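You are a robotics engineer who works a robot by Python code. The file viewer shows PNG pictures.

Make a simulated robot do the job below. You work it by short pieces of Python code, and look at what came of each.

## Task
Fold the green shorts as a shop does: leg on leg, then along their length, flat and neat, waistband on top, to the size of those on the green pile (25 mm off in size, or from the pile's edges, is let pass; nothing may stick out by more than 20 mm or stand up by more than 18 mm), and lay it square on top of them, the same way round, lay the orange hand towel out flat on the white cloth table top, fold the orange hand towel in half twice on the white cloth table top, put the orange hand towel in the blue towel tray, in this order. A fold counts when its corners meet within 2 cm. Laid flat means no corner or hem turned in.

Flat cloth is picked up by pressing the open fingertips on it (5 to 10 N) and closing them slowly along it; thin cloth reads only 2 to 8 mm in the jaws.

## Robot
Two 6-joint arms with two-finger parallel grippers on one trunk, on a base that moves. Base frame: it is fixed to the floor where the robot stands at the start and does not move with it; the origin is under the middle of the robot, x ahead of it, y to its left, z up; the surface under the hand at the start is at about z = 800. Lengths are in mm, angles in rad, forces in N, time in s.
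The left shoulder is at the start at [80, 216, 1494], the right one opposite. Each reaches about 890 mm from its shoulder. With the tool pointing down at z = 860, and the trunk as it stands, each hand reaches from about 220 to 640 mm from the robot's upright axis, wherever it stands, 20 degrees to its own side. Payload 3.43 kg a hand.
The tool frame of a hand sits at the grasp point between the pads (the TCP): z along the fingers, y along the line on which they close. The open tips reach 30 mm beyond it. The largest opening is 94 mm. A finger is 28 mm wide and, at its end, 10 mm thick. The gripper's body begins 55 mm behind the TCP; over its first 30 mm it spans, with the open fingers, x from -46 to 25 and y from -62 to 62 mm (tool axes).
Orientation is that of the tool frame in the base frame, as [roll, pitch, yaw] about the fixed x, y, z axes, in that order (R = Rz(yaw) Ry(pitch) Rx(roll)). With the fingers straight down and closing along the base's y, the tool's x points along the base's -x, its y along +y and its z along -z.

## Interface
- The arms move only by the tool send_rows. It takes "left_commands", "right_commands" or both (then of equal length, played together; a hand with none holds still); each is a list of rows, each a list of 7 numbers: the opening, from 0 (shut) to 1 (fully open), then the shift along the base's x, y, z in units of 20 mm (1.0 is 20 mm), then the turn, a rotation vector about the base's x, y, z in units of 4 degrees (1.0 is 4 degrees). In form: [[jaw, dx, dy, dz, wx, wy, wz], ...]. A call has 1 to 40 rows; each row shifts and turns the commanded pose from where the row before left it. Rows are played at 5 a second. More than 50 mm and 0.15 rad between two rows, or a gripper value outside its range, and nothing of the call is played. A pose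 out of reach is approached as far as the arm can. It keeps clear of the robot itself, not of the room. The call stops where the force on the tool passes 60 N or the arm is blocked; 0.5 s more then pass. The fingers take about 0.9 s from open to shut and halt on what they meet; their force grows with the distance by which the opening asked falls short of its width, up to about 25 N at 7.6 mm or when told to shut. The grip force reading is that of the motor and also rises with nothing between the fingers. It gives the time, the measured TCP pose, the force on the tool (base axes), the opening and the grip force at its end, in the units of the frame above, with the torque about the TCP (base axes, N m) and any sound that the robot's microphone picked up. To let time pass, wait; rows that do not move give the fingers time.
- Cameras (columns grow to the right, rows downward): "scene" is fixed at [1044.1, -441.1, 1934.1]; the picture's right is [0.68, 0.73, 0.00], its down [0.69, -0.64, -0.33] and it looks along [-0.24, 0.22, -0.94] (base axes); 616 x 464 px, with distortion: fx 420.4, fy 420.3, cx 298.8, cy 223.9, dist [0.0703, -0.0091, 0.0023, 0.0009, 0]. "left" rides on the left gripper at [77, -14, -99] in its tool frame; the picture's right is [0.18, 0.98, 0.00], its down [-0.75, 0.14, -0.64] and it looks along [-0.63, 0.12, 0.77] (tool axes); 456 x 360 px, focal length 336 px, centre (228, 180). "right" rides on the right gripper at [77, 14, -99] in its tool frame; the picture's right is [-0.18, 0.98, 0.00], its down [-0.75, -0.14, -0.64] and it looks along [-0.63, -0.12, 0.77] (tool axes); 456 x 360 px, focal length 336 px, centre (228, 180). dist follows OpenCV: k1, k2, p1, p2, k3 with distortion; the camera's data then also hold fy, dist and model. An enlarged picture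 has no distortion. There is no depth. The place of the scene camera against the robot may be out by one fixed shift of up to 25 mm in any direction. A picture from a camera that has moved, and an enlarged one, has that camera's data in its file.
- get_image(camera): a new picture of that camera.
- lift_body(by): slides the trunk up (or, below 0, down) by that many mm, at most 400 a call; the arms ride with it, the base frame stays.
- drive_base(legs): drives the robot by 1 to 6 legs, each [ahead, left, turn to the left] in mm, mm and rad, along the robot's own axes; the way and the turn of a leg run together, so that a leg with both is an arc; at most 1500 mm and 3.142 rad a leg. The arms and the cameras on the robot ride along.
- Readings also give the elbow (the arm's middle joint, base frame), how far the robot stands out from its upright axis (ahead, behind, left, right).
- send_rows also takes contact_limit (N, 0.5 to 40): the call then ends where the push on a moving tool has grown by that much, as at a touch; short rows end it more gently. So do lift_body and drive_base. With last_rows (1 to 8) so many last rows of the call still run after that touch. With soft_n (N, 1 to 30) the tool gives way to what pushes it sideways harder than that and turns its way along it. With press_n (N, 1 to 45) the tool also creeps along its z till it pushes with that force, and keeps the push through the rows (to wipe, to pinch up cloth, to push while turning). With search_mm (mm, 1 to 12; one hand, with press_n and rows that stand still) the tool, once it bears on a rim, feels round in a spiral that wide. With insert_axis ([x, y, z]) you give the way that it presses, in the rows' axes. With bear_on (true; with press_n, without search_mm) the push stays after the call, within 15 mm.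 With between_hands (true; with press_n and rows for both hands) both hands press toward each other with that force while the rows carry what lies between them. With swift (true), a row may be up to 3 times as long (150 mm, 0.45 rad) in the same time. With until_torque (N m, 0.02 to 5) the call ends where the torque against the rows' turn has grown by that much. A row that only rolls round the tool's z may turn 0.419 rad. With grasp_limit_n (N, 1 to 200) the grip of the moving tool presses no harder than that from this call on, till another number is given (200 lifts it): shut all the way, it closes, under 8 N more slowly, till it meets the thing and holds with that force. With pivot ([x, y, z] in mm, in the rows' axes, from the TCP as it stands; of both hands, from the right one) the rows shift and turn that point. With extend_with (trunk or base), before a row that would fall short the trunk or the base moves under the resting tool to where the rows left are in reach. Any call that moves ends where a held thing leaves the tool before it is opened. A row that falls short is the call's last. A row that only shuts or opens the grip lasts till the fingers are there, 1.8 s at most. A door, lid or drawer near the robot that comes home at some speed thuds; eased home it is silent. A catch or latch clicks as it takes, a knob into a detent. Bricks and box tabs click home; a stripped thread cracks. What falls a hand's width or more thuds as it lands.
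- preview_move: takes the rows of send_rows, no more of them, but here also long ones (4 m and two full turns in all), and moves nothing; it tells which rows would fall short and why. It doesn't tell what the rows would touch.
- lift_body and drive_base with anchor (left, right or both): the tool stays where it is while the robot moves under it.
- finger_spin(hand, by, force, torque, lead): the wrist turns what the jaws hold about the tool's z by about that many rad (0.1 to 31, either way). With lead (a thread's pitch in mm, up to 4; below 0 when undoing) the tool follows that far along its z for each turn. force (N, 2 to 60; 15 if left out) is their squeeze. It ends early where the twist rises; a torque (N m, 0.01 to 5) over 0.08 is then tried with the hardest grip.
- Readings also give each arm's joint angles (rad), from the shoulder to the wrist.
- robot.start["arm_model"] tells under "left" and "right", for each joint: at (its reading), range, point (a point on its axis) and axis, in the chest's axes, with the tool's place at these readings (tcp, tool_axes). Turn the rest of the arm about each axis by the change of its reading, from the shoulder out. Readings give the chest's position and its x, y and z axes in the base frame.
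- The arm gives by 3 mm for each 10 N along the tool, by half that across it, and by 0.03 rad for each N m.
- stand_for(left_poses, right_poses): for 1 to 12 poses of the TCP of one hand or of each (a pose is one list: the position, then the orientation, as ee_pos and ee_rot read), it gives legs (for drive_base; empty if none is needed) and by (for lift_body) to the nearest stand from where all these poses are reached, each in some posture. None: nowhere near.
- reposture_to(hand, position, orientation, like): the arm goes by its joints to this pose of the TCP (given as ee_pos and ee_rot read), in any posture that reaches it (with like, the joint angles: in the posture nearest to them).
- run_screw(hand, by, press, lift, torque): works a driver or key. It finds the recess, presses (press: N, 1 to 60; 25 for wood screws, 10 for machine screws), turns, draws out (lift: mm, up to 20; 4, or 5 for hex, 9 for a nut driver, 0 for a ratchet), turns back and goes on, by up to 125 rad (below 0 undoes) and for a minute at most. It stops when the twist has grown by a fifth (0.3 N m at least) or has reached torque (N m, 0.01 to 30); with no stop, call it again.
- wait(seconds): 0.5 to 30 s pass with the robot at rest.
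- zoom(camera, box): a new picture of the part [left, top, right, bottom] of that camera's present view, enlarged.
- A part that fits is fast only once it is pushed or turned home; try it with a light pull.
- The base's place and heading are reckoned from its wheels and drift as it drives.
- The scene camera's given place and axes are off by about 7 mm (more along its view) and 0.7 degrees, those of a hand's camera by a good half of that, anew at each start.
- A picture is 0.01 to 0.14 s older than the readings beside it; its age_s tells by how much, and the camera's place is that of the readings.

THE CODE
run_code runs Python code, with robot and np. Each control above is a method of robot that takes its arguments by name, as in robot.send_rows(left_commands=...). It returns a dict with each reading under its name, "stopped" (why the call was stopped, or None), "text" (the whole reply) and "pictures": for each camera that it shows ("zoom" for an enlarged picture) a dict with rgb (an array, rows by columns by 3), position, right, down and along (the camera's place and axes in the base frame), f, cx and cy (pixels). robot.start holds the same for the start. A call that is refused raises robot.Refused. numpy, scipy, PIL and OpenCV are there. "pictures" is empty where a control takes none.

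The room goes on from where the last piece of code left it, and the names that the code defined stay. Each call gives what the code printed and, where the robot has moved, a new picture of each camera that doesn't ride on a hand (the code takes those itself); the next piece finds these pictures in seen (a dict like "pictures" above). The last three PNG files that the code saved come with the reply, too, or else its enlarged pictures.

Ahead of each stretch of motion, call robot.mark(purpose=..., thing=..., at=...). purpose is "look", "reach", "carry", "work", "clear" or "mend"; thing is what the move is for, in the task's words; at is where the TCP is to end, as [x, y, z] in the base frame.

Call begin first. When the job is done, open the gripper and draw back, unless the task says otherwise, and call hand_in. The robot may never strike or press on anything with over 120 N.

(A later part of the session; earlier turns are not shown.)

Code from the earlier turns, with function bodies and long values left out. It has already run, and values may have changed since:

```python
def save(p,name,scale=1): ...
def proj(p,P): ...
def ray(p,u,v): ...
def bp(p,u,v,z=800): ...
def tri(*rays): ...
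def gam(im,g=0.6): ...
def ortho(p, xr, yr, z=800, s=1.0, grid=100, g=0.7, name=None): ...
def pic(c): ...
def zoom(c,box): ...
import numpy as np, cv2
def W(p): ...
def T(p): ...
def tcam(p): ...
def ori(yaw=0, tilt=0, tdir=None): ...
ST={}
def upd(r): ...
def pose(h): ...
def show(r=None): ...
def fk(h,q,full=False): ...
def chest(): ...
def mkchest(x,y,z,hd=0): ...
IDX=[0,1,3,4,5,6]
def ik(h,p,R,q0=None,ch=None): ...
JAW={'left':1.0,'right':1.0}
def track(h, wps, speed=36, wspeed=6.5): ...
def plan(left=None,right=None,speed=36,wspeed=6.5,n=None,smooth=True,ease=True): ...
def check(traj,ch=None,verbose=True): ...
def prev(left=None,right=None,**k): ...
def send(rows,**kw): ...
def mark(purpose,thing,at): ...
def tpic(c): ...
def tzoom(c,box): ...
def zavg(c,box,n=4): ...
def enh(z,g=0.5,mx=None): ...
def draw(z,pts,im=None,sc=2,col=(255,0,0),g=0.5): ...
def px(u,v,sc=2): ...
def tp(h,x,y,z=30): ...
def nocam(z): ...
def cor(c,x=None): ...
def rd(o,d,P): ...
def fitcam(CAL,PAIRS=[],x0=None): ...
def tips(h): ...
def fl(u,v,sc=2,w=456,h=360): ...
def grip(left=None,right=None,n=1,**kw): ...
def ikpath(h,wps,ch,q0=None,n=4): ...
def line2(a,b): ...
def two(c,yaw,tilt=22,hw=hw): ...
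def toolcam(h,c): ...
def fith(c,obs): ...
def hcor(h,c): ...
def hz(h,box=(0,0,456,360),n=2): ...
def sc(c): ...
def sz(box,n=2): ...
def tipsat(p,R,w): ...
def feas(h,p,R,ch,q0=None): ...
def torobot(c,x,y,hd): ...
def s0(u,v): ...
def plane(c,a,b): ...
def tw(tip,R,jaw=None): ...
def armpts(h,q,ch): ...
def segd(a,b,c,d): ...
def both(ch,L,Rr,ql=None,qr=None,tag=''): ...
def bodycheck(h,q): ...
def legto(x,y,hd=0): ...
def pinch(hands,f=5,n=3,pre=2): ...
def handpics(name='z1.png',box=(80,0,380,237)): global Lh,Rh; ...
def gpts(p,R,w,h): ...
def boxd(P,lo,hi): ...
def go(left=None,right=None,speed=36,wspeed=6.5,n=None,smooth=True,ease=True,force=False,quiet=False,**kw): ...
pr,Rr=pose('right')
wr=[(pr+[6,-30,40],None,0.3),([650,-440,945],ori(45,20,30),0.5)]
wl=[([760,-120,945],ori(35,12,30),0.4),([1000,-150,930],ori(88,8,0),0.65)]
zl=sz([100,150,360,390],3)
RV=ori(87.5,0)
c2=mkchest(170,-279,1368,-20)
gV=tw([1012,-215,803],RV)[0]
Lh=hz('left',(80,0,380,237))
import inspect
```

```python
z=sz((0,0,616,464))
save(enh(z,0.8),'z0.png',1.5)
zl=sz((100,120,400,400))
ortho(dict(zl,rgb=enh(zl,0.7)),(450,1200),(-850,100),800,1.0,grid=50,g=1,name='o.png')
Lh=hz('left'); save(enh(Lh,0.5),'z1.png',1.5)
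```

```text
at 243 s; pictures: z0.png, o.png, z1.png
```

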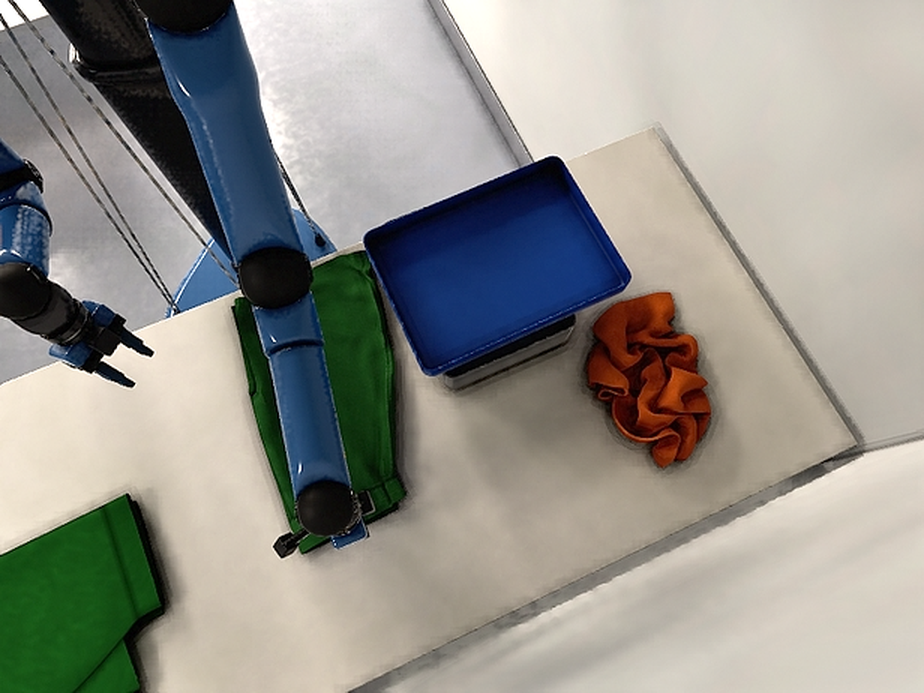

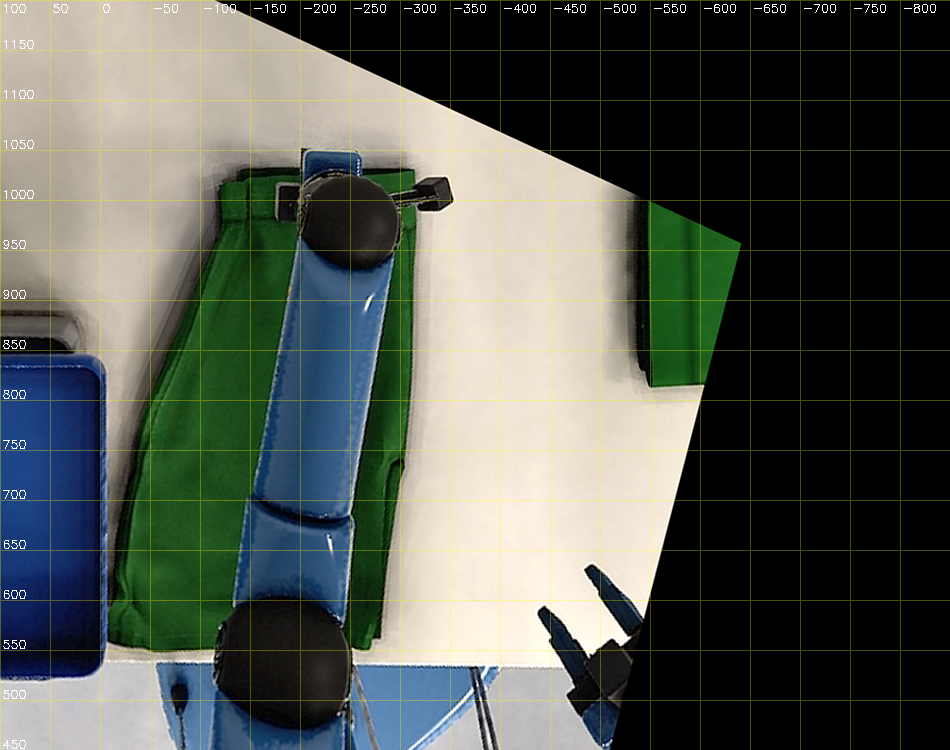

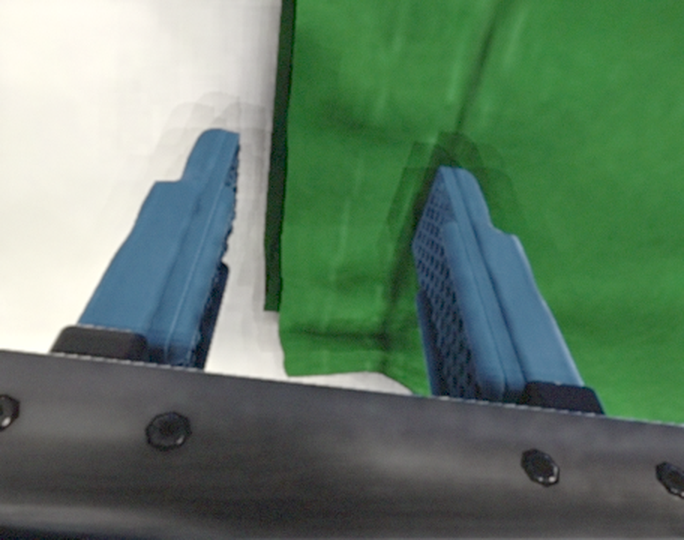

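```python
print(chest())
print(ST.keys())
for t in (0,4,7,10,14):
    R=ori(87.5,t,177.5)
    tip=np.array([1012,-215,803.])
    p=tip-30*R[:,2]
    e,q=feas('left',p,R,chest())
    print(t,p.round(),round(e,1),q[IDX].round(2), tipsat(p,R,53))
```

```text
(array([ 297.04108111, -279.69732951, 1368.9       ]), array([[ 9.38350578e-01,  3.45785675e-01,  1.89497941e-04],
       [-3.45785675e-01,  9.38350578e-01,  6.39572543e-05],
       [-2.00000000e-04, -1.00000000e-04,  1.00000000e+00]]))
dict_keys(['stopped', 'time', 'left_ee_pos', 'left_ee_rot', 'left_ft_force', 'left_wrist_torque', 'left_grip_width', 'left_finger_force', 'left_joint angles', 'left_elbow', 'right_ee_pos', 'right_ee_rot', 'right_ft_force', 'right_wrist_torque', 'right_grip_width', 'right_finger_force', 'right_joint angles', 'right_elbow', 'trunk travel left (down, up)', 'robot x, y, heading', 'stands out', 'chest position', 'chest axes', 'arm_model', "right joints allow a turn about the tool's z of", "left joints allow a turn about the tool's z of", 'left_mean force', 'right_mean force', 'stopped in row 8 (right hand)', 'stopped in row 5 (left hand)', 'left hand out of reach, approached as far as the arm can'])
0 [1012. -215.  833.] 0.0 [ 0.16  0.72  0.7  -0.   -1.42  1.72] [array([1039.0854493 , -202.16923866,  803.        ]), array([1051.07402795, -202.69267131,  803.        ]), array([1037.86410645, -230.14258887,  803.        ]), array([1049.85268511, -230.66602152,  803.        ]), array([ 986.13589355, -199.85741113,  803.        ]), array([ 974.14731489, -199.33397848,  803.        ]), array([ 984.9145507 , -227.83076134,  803.        ]), array([ 972.92597205, -227.30732869,  803.        ])]
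4 [1014. -215.  833.] 0.0 [ 0.17  0.85  0.46  0.01 -1.38  1.71] [array([1039.02095807, -202.16642292,  801.15145345]), array([1050.98033315, -202.68858051,  800.31437576]), array([1037.79961522, -230.13977312,  801.15145345]), array([1049.7589903 , -230.66193071,  800.31437576]), array([ 986.20038478, -199.86022688,  804.84854655]), array([ 974.2410097 , -199.33806929,  805.68562424]), array([ 984.97904193, -227.83357708,  804.84854655]), array([ 973.01966685, -227.31141949,  805.68562424])]
7 [1016. -215.  833.] 4.5 [ 0.17  0.96  0.22  0.02 -1.29  1.71] [array([1038.88811032, -202.16062266,  799.7704624 ]), array([1050.78732793, -202.68015372,  798.30803028]), array([1037.66676747, -230.13397286,  799.7704624 ]), array([1049.56598508, -230.65350392,  798.30803028]), array([ 986.33323253, -199.86602714,  806.2295376 ]), array([ 974.43401492, -199.34649608,  807.69196972]), array([ 985.11188968, -227.83937734,  806.2295376 ]), array([ 973.21267207, -227.31984628,  807.69196972])]
10 [1017. -215.  833.] 12.7 [ 0.17  0.97  0.22  0.02 -1.31  1.7 ] [array([1038.68323793, -202.15167774,  798.39832329]), array([1050.48968314, -202.66715827,  796.31454516]), array([1037.46189508, -230.12502794,  798.39832329]), array([1049.2683403 , -230.64050847,  796.31454516]), array([ 986.53810492, -199.87497206,  807.60167671]), array([ 974.7316597 , -199.35949153,  809.68545484]), array([ 985.31676207, -227.84832226,  807.60167671]), array([ 973.51031686, -227.33284173,  809.68545484])]
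14 [1019. -215.  832.] 23.7 [ 0.17  0.97  0.22  0.03 -1.35  1.7 ] [array([1038.29903525, -202.13490308,  796.58906977]), array([1049.93150188, -202.64278755,  793.68600702]), array([1037.0776924 , -230.10825329,  796.58906977]), array([1048.71015904, -230.61613775,  793.68600702]), array([ 986.9223076 , -199.89174671,  809.41093023]), array([ 975.28984096, -199.38386225,  812.31399298]), array([ 985.70096475, -227.86509692,  809.41093023]), array([ 974.06849812, -227.35721245,  812.31399298])]
at 243 s; pictures: none, as the robot has not moved
```

```python
RS=ori(87.5,5.5,177.5)
g=tw([1011,-215,803.0],RS,0.56)
mark('reach','green shorts (waistband)',g[0])
r=go(left=[g],speed=12,contact_limit=4)
Lh=hz('left'); save(enh(Lh,0.5),'z1.png',1.5)
```

```text
left [1014.6 -216.7  835.2] z [-0.1   0.01 -1.  ] yaw 87.5 w 52.9 gf 0.0 F [ 0.5 -0.   0.9] q [0.164, 0.915, 0.0, 0.326, 0.01, -1.335, 1.712]
right [ 649.3 -439.1  943.9] z [ 0.3   0.17 -0.94] yaw 44.1 w 46.5 gf 0.1 F [ 0.5 -0.8 -0.4] q [-0.473, -0.096, 0.0, 2.211, 0.141, -1.789, -0.609]
base [ 294. -279.] -20.0 chest z 1368.8 t 244.0
at 244 s; pictures: scene, z1.png
```

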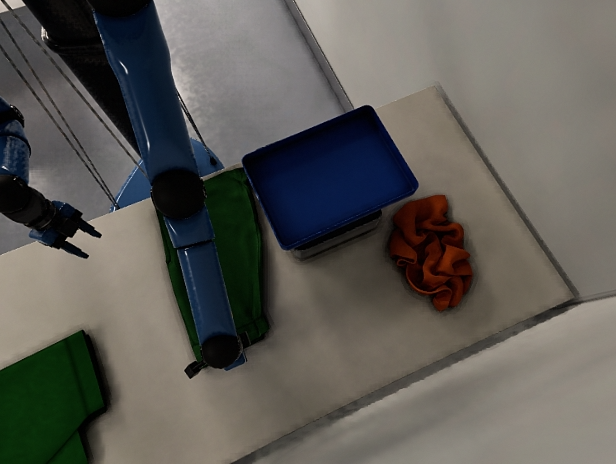

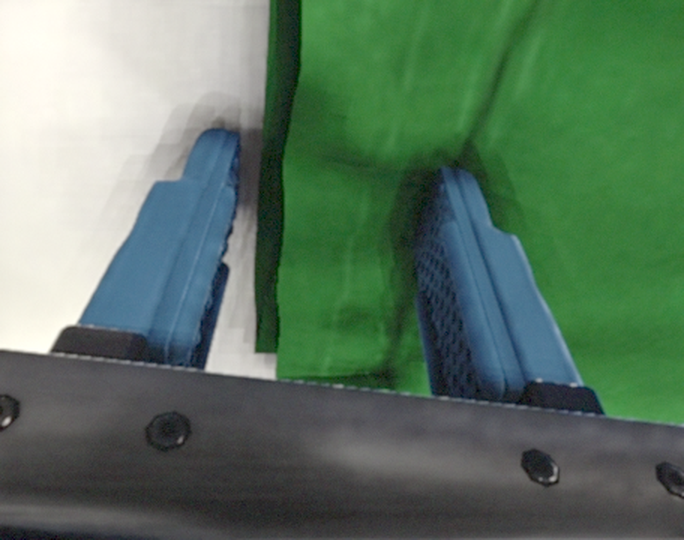

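```python
def pinch_shift(shifts,f=5,n=5,pre=2):
    # shifts: hand -> total shift (T frame, mm) played one row behind the jaws
    rows={}
    for h,s in shifts.items():
        d=(W(np.array(s,float))-W(np.zeros(3)))/20/n
        js=[JAW[h]]*pre+[JAW[h]*(1-(i+1)/n) for i in range(n)]+[0.0]
        ds=[np.zeros(3)]*(pre+1)+[d]*n
        rows[h+'_commands']=[[float(j),*map(float,x),0,0,0] for j,x in zip(js,ds)]
    r=send(rows,press_n=f); show(r); return r
mark('work','green shorts (waistband)',[994,-216,831])
r=pinch_shift({'left':[-20,0.9,0]},f=5,n=5,pre=3)
print(r['text'][:600])
Lh=hz('left'); save(enh(Lh,0.5),'z1.png',1.5)
zl=sz((200,300,320,400)); save(enh(zl,0.6),'z2.png',1)
```

```text
left [ 995.2 -215.9  836.8] z [-0.09  0.   -1.  ] yaw 87.4 w 8.1 gf 6.0 F [1.  0.  4.9] q [0.161, 0.735, 0.0, 0.684, 0.012, -1.508, 1.717]
right [ 649.2 -439.1  944. ] z [ 0.3   0.17 -0.94] yaw 44.1 w 46.5 gf 0.1 F [ 0.   0.5 -0.1] q [-0.473, -0.096, 0.0, 2.211, 0.141, -1.789, -0.609]
base [ 294. -279.] -20.0 chest z 1368.9 t 246.8
time: 246.8
left_ee_pos: [873.9, -522.8, 836.8]
left_ee_rot: [3.052, 0.0, -1.942]
left_ft_force: [1.0, -0.3, 4.9]
left_wrist_torque: [-0.04, -0.04, -0.01]
left_grip_width: 8.1
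left_finger_force: 6.0
left_joint angles: [0.161, 0.735, 0.0, 0.684, 0.012, -1.508, 1.717]
left_elbow: [625.6, -378.3, 1126.3]
right_ee_pos: [474.7, -623.6, 944.0]
right_ee_rot: [-3.051, 0.339, -2.668]
right_ft_force: [0.2, 0.5, -0.1]
right_wrist_torque: [-0.01, 0.0, 0.0]
right_grip_width: 46.5
right_finger_force: 0.1
right_joint angles: [-0.473, -0.096, 0.0, 2.211, 0.141, -1.789, -0.609]
right_elbow: [116.6, -577.2, 100
at 247 s; pictures: scene, z1.png, z2.png
```

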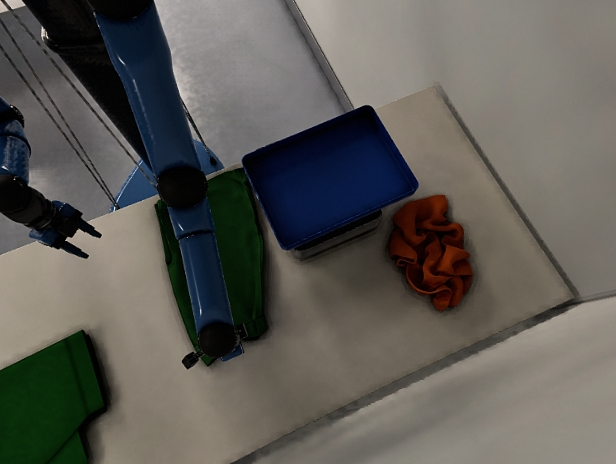

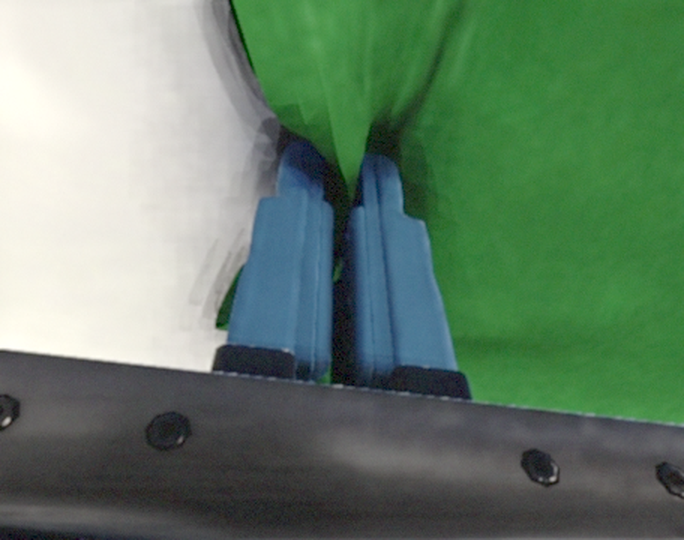

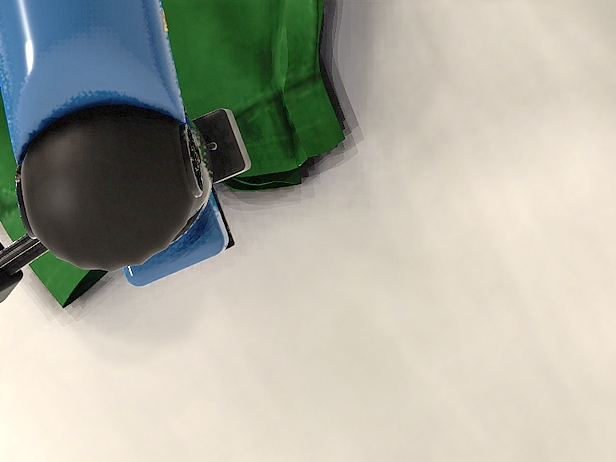

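```python
mark('work','green shorts (fold along their length)',[900,-211,990])
wps=[tw([975,-215,850],ori(87.5,0,-2),0),tw([940,-214,905],ori(87.5,10,-2),0),tw([885,-211,960],ori(87.5,20,-2),0)]
r=go(left=wps,speed=26)
Lh=hz('left'); save(enh(Lh,0.5),'z1.png',1.5)
zl=sz((120,150,340,400)); save(enh(zl,0.6),'z2.png',1.5)
Rh=hz('right'); save(enh(Rh,0.5),'z3.png',1.5)
```

```text
left [ 875.1 -209.4  985. ] z [ 0.34 -0.01 -0.94] yaw 87.7 w 6.8 gf 2.9 F [ 0.3 -0.1 -0.4] q [0.077, 0.168, 0.0, 2.046, -0.089, -1.876, 1.766]
right [ 649.5 -439.1  943.9] z [ 0.3   0.17 -0.94] yaw 44.1 w 46.5 gf 0.1 F [-1.2  0.8 -0.3] q [-0.473, -0.096, 0.0, 2.211, 0.141, -1.789, -0.609]
base [ 294. -279.] -20.0 chest z 1368.8 t 249.3
at 249 s; pictures: scene, z1.png, z2.png, z3.png
```

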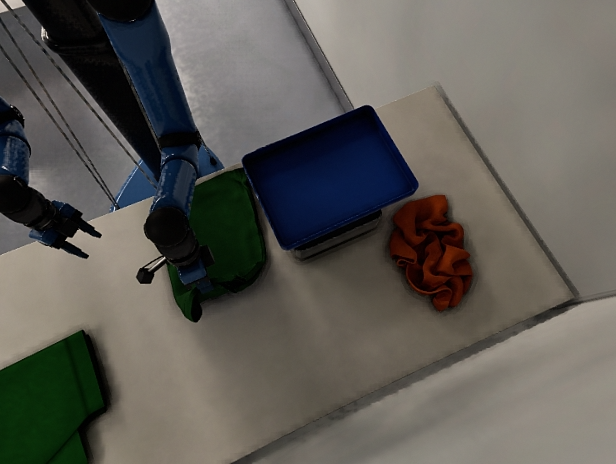

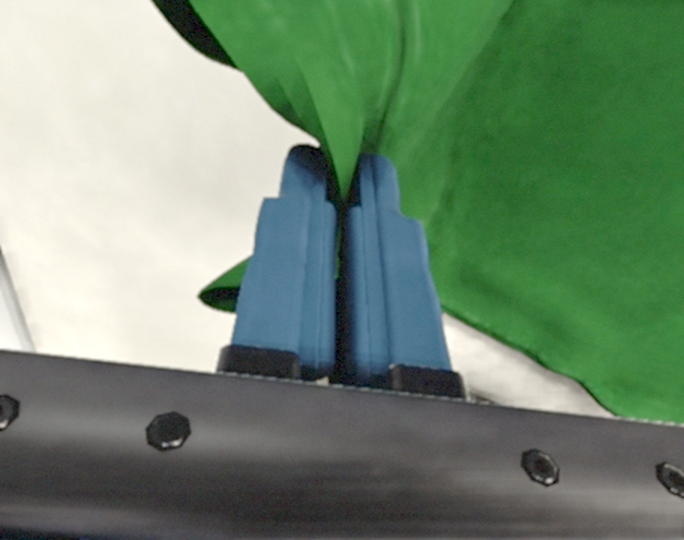

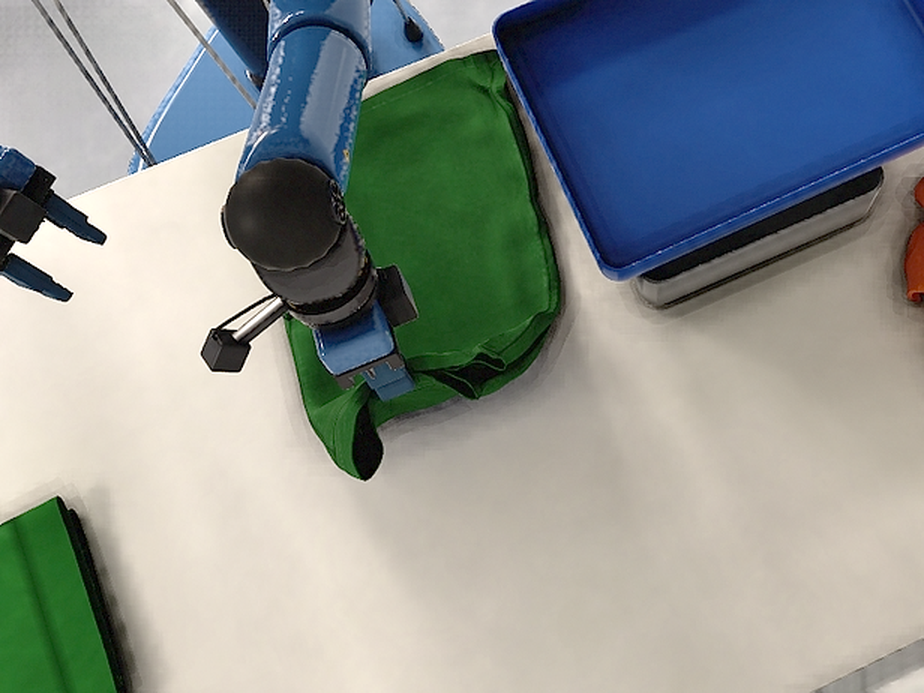

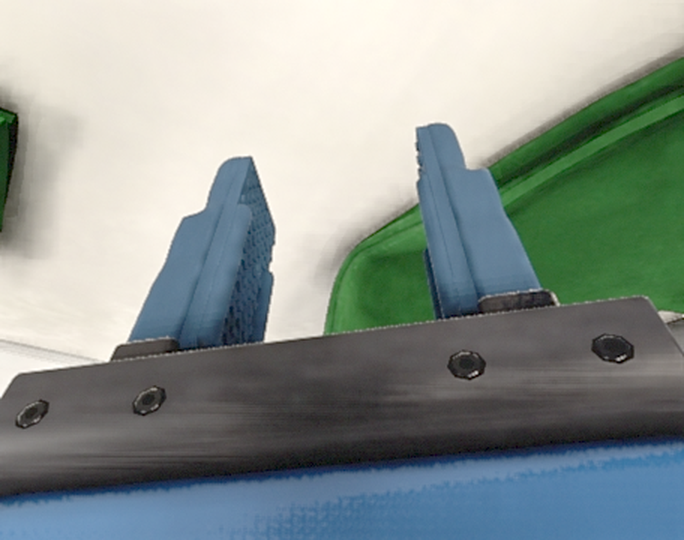

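```python
mark('work','green shorts (fold along their length)',[680,-202,1015])
r=go(left=[tw([835,-208,988],ori(87.5,28,-2),0)],speed=26,quiet=True)
r=upd(robot.drive_base(legs=[legto(172,-274,-20)])); show(r)
Lh=hz('left'); save(enh(Lh,0.5),'z1.png',1.5)
zl=sz((120,130,340,380)); save(enh(zl,0.6),'z2.png',1.5)
```

```text
left [ 695.8 -202.8 1014.9] z [ 0.46 -0.02 -0.89] yaw 87.4 w 6.8 gf 2.7 F [-0.9 -0.3 -0.6] q [0.014, 0.003, 0.0, 2.321, -0.143, -1.857, 1.796]
right [ 522.6 -432.8  946.4] z [ 0.3   0.17 -0.94] yaw 43.8 w 46.5 gf 0.0 F [-0.1  0.2 -0.3] q [-0.475, -0.096, 0.0, 2.215, 0.138, -1.791, -0.611]
base [ 171. -274.] -20.1 chest z 1369.0 t 252.6
at 253 s; pictures: scene, z1.png, z2.png
```

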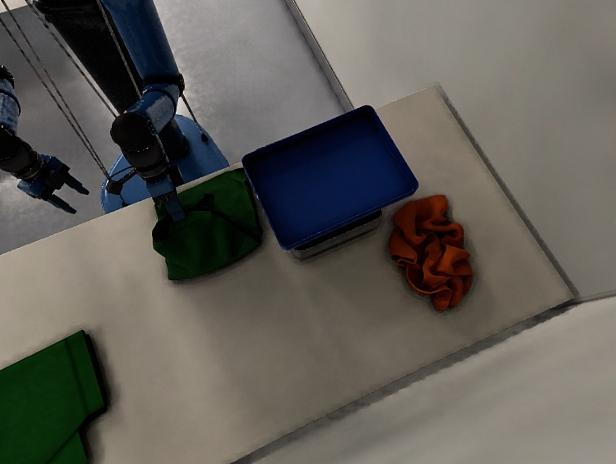

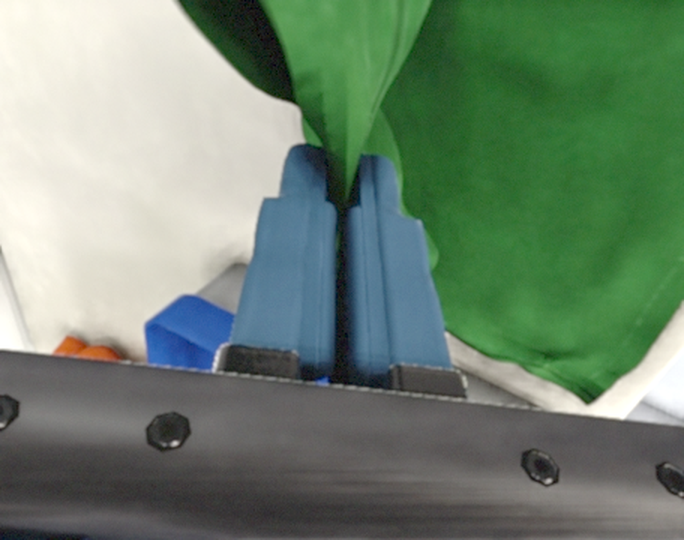

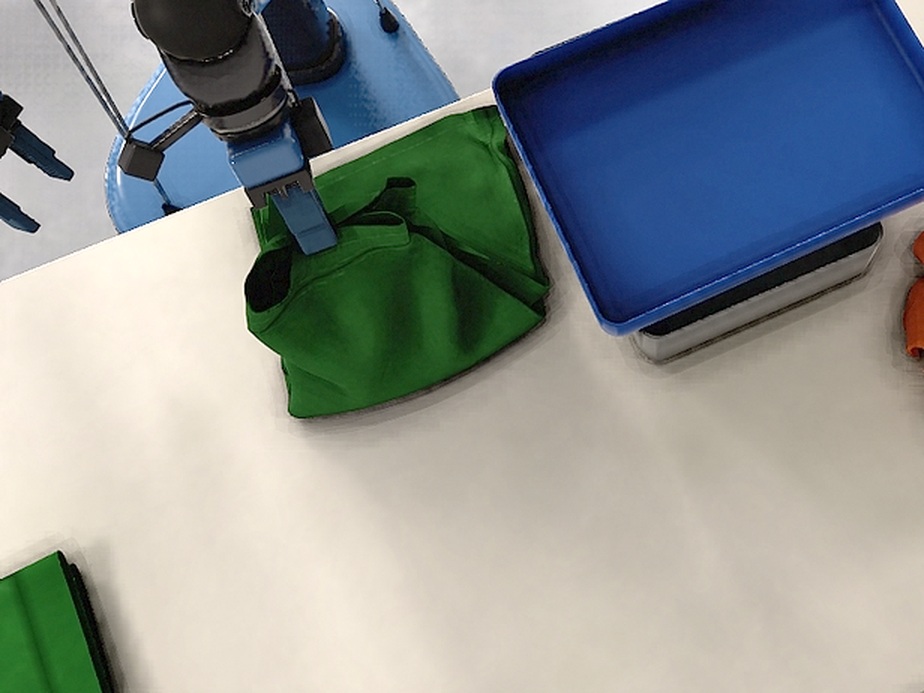

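```python
mark('work','green shorts (fold along their length)',[540,-197,880])
r=go(left=[tw([615,-199,925],ori(87.5,40,-2),0),tw([560,-197,858],ori(87.5,47,-2),0)],speed=26)
Lh=hz('left'); save(enh(Lh,0.5),'z1.png',1.5)
zl=sz((110,130,310,330)); save(enh(zl,0.6),'z2.png',1.5)
ortho(dict(zl,rgb=enh(zl,0.6)),(430,850),(-400,50),810,2.0,grid=50,g=1,name='o.png')
```

```text
left [ 537.3 -195.5  879.5] z [ 0.73 -0.03 -0.69] yaw 87.5 w 6.8 gf 3.6 F [ 1.6 -0.1 -0.6] q [-0.578, -0.696, 0.0, 2.236, -0.707, -1.077, 2.662]
right [ 523.2 -432.8  946.3] z [ 0.3   0.17 -0.94] yaw 43.8 w 46.5 gf 0.0 F [-0.2 -0.3  0. ] q [-0.475, -0.096, 0.0, 2.215, 0.138, -1.791, -0.611]
base [ 171. -274.] -20.1 chest z 1368.9 t 256.4
at 257 s; pictures: scene, z1.png, z2.png, o.png
```

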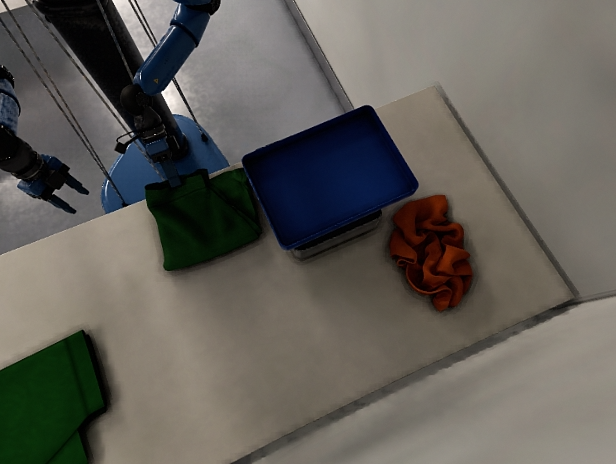

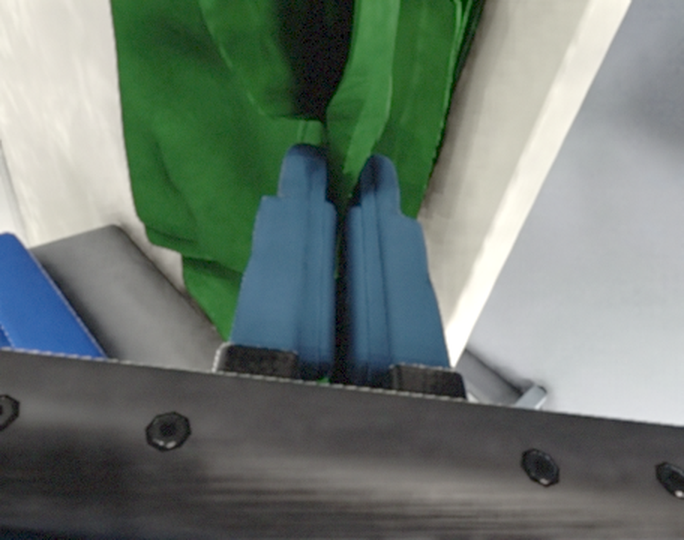

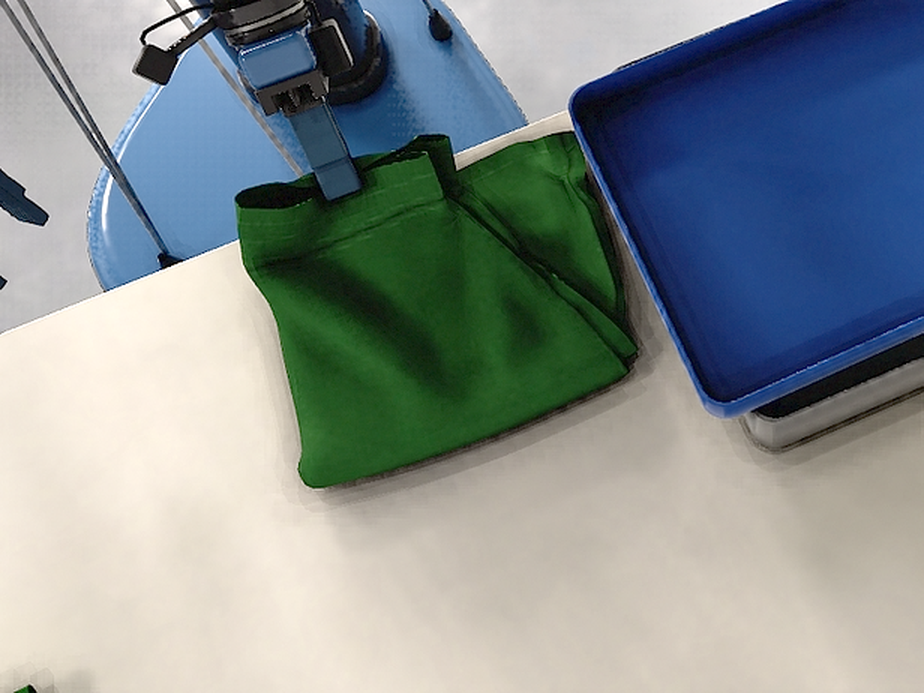

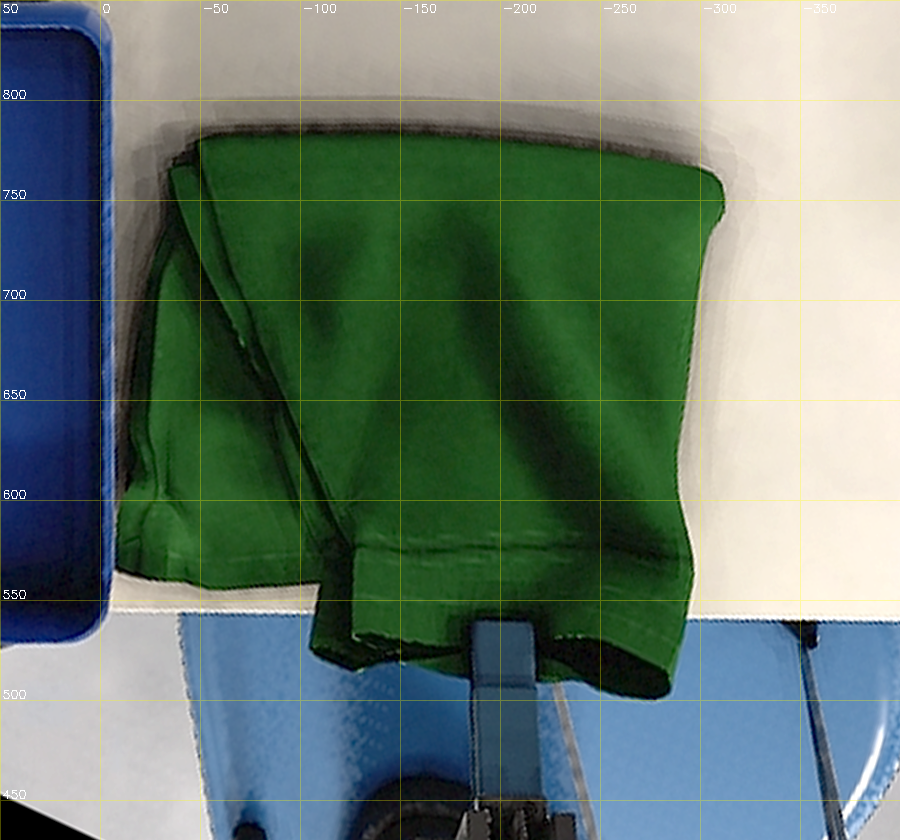

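```python
Rf=ori(87.5,50,-2)
w1=tw([537,-196,822],Rf,0)
w2=tw([537,-196,822],Rf,0.3)
w3=tw([500,-194,838],ori(87.5,44,-2),0.4)
w4=tw([492,-190,880],ori(87.5,32,-2),0.45)
for w in (w1,w3,w4):
    e,q=feas('left',w[0],w[1],chest(),ST['left_joint angles']); print(round(e,1),q[IDX].round(2),bodycheck('left',q))
prev(left=[w1,w3,w4])
```

```text
1.2 [-0.83 -0.71  2.09 -0.88 -1.13  3.  ] every row is in reach
4.8 [-0.99 -0.75  2.22 -0.75 -1.32  3.  ] every row is in reach
0.0 [-0.73 -0.76  2.44 -0.48 -1.4   2.62] every row is in reach
left n 6 maxerr 2.8 at 3 qend [-0.73 -0.76  0.    2.44 -0.48 -1.4   2.62] maxdq 0.22
6 rows; left hand would fall short: row 3 (row 3: joint 6 at its end (1 is at the shoulder); short by 10.0 mm and 0.017 rad; another posture of the arm reaches the last pose; with extend_with the robot looks for a place from which the rows are in reach)
at 257 s; pictures: scene
```

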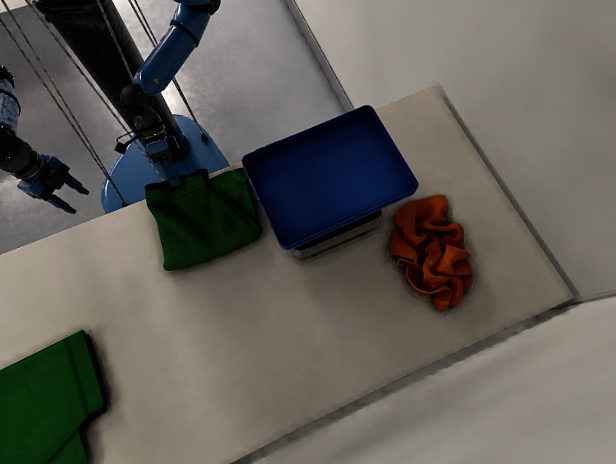

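```python
Rf=ori(87.5,45,-2)
w1=tw([537,-196,823],Rf,0)
w3=tw([503,-194,838],ori(87.5,37,-2),0.35)
w4=tw([495,-185,885],ori(87.5,25,-2),0.45)
prev(left=[w1,w3,w4],speed=15)
mark('work','green shorts (fold along their length)',w1[0])
r=go(left=[w1],speed=15)
zl=sz((110,130,310,330)); 
ortho(dict(zl,rgb=enh(zl,0.6)),(430,850),(-400,50),815,2.0,grid=50,g=1,name='o.png')
```

```text
left n 11 maxerr 0.0 at 11 qend [-0.48 -0.71  0.    2.48 -0.31 -1.47  2.35] maxdq 0.12
11 rows; every row is in reach
left [ 515.2 -196.3  842.7] z [ 0.71 -0.02 -0.7 ] yaw 87.0 w 6.9 gf 3.2 F [ 1.6  0.4 -0.3] q [-0.728, -0.702, 0.0, 2.133, -0.761, -1.108, 2.852]
right [ 523.2 -432.7  946.3] z [ 0.3   0.17 -0.94] yaw 43.8 w 46.5 gf 0.0 F [ 0.9 -0.2 -0.2] q [-0.475, -0.096, 0.0, 2.215, 0.138, -1.791, -0.611]
base [ 171. -274.] -20.1 chest z 1368.9 t 258.0
at 258 s; pictures: scene, o.png
```

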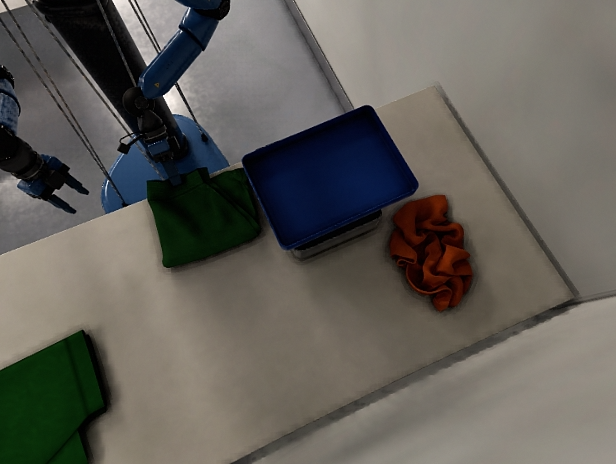

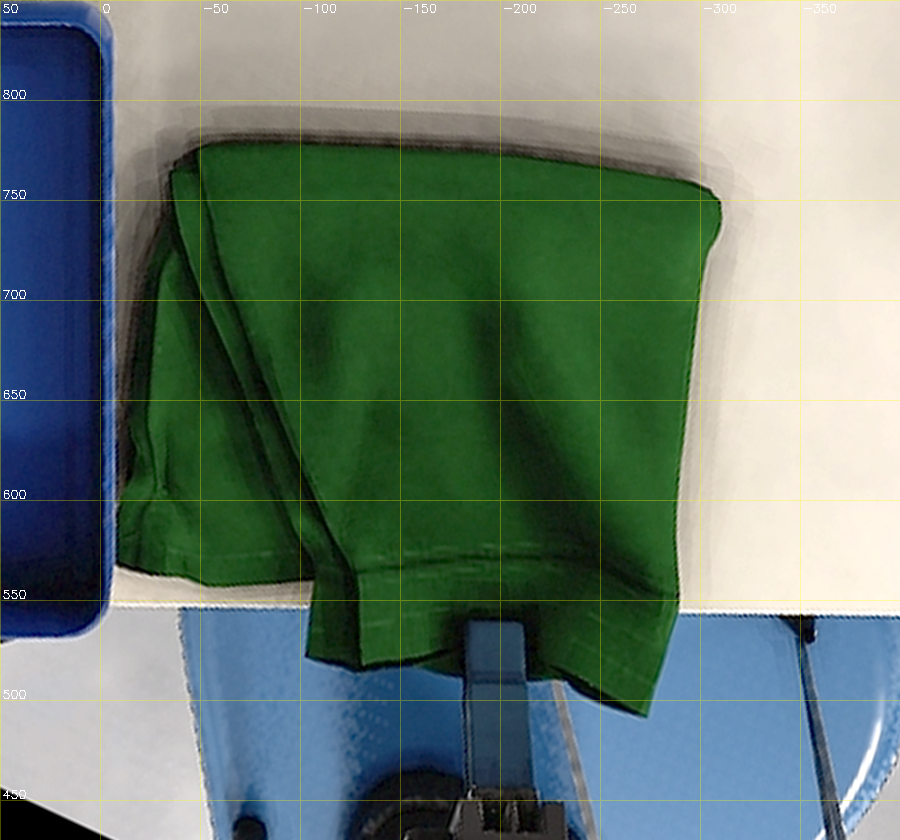

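```python
mark('clear','green shorts',w4[0])
w2=(w1[0],Rf,0.28)
r=grip(left=0.28,n=1)
r=go(left=[w3,w4],speed=18)
zl=sz((110,130,310,330)); 
ortho(dict(zl,rgb=enh(zl,0.6)),(430,850),(-400,50),812,2.0,grid=50,g=1,name='o.png')
save(enh(zl,0.6),'z2.png',1.5)
```

```text
left [ 514.9 -196.2  842.7] z [ 0.71 -0.02 -0.7 ] yaw 87.0 w 26.0 gf 0.5 F [ 0.7 -0.3 -1.7] q [-0.728, -0.703, 0.0, 2.133, -0.761, -1.108, 2.85]
right [ 523.  -432.9  946.4] z [ 0.3   0.17 -0.94] yaw 43.8 w 46.5 gf 0.1 F [-0.8 -1.1  0.9] q [-0.475, -0.096, 0.0, 2.215, 0.138, -1.791, -0.611]
base [ 171. -274.] -20.1 chest z 1368.9 t 259.0
left [ 482.4 -183.1  913.9] z [ 0.43 -0.01 -0.9 ] yaw 87.3 w 42.0 gf 0.0 F [ 0.4 -0.5 -0.5] q [-0.468, -0.712, 0.0, 2.492, -0.309, -1.466, 2.334]
right [ 523.1 -432.9  946.3] z [ 0.3   0.17 -0.94] yaw 43.8 w 46.5 gf 0.1 F [ 0.2  0.1 -0.3] q [-0.475, -0.096, 0.0, 2.215, 0.138, -1.791, -0.611]
base [ 171. -274.] -20.1 chest z 1368.9 t 260.9
at 261 s; pictures: scene, o.png, z2.png
```

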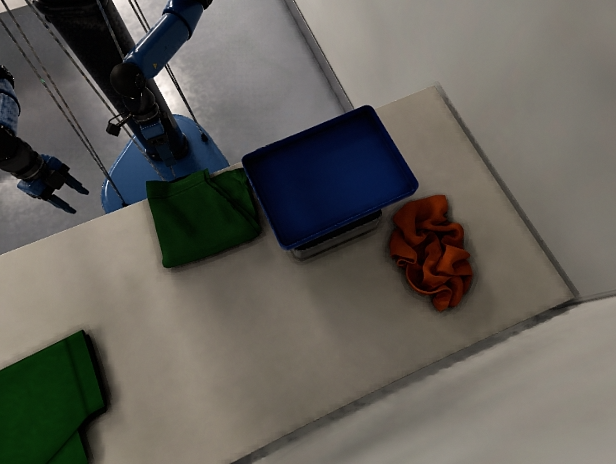

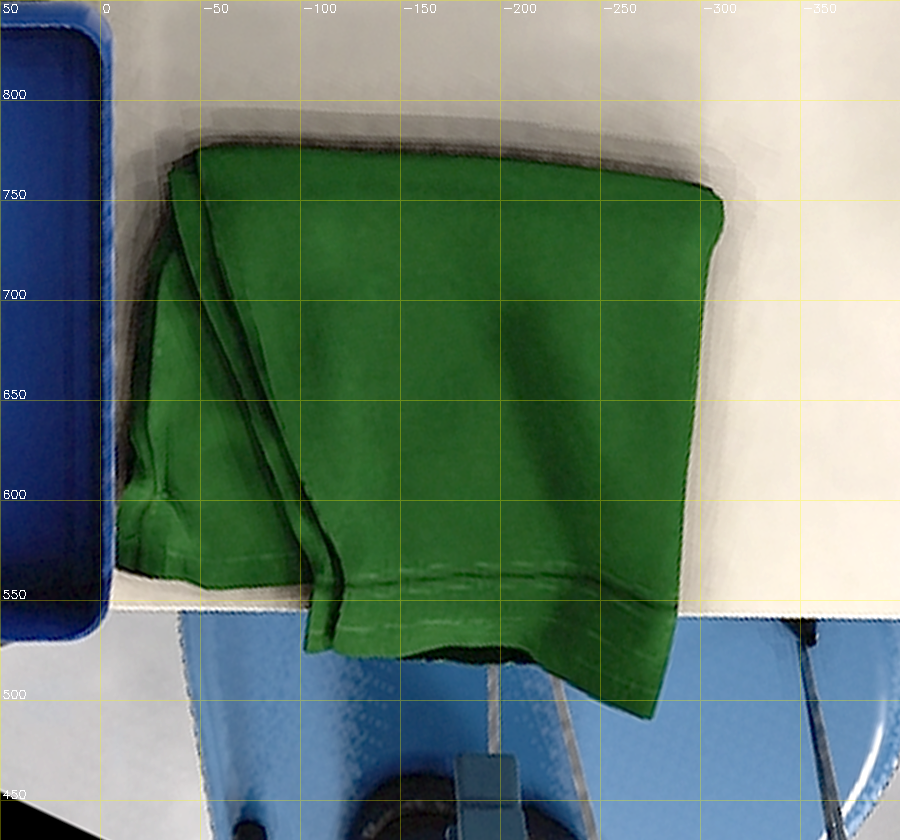

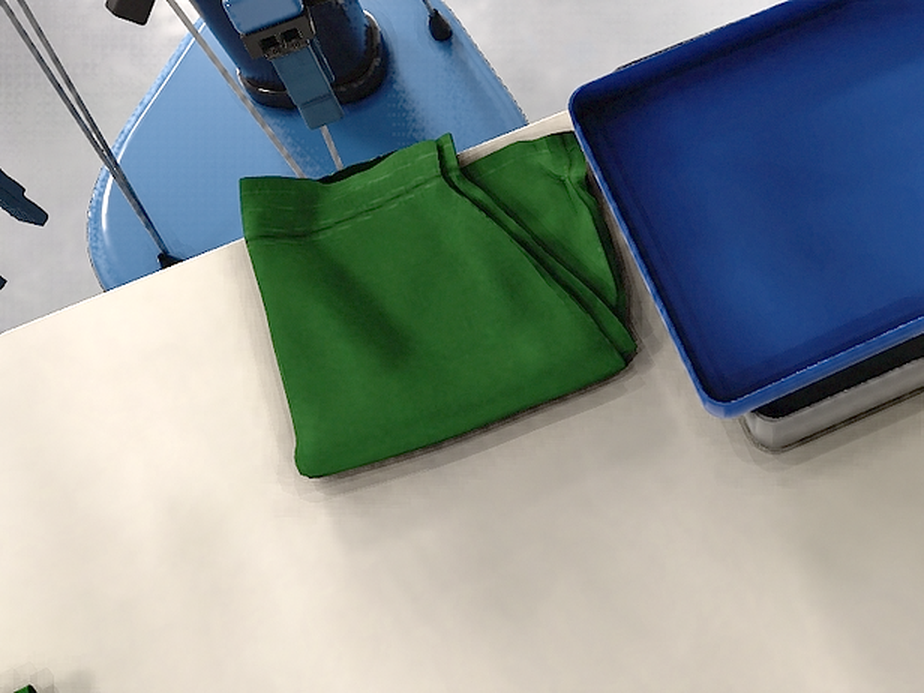

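```python
zp=sz((0,300,170,464))
ortho(dict(zp,rgb=enh(zp,0.6)),(780,1150),(-850,-480),830,2.0,grid=50,g=1,name='o.png')
zb=sz((60,60,280,260))
ortho(dict(zb,rgb=enh(zb,0.7)),(-200,600),(-700,100),200,1.0,grid=100,g=1,name='o2.png')
print(ST['stands out'], robot.start['stands out'], ST['trunk travel left (down, up)'])
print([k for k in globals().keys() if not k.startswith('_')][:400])
```

```text
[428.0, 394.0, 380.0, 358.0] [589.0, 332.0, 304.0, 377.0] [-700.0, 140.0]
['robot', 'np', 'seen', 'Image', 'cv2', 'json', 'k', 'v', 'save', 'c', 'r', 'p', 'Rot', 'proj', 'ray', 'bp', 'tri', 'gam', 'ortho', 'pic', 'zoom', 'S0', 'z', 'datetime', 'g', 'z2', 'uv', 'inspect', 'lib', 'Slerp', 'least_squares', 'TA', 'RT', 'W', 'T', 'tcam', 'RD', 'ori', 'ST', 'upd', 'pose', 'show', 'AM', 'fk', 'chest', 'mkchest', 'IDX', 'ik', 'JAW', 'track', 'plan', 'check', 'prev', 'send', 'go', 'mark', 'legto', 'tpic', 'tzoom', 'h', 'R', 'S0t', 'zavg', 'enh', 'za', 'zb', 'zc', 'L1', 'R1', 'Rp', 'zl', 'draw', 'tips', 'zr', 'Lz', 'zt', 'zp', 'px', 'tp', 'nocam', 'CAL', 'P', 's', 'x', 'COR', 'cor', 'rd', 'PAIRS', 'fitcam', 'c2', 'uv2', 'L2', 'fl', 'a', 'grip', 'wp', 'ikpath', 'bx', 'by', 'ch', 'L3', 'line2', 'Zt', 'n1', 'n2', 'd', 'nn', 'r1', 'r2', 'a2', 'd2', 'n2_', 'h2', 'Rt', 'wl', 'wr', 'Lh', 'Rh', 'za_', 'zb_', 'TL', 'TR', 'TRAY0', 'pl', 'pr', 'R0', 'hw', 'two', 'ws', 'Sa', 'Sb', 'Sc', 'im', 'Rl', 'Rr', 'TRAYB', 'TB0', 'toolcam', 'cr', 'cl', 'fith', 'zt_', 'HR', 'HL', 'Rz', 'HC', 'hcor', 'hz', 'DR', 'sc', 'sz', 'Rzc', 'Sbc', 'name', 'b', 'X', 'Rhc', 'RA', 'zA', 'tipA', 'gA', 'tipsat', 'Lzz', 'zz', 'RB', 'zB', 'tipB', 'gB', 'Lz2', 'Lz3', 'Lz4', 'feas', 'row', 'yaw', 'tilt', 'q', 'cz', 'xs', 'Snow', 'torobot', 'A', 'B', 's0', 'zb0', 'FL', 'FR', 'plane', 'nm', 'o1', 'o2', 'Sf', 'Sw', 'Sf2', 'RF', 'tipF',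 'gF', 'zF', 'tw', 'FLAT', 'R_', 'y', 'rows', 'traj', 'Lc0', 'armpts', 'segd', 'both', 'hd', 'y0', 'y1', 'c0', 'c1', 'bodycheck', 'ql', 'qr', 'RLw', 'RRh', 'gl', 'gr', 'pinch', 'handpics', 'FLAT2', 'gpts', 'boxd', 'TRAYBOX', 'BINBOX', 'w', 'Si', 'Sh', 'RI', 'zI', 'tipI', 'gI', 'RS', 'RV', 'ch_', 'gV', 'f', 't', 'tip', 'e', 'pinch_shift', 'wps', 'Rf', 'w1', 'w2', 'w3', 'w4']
at 261 s; pictures: o.png, o2.png
```

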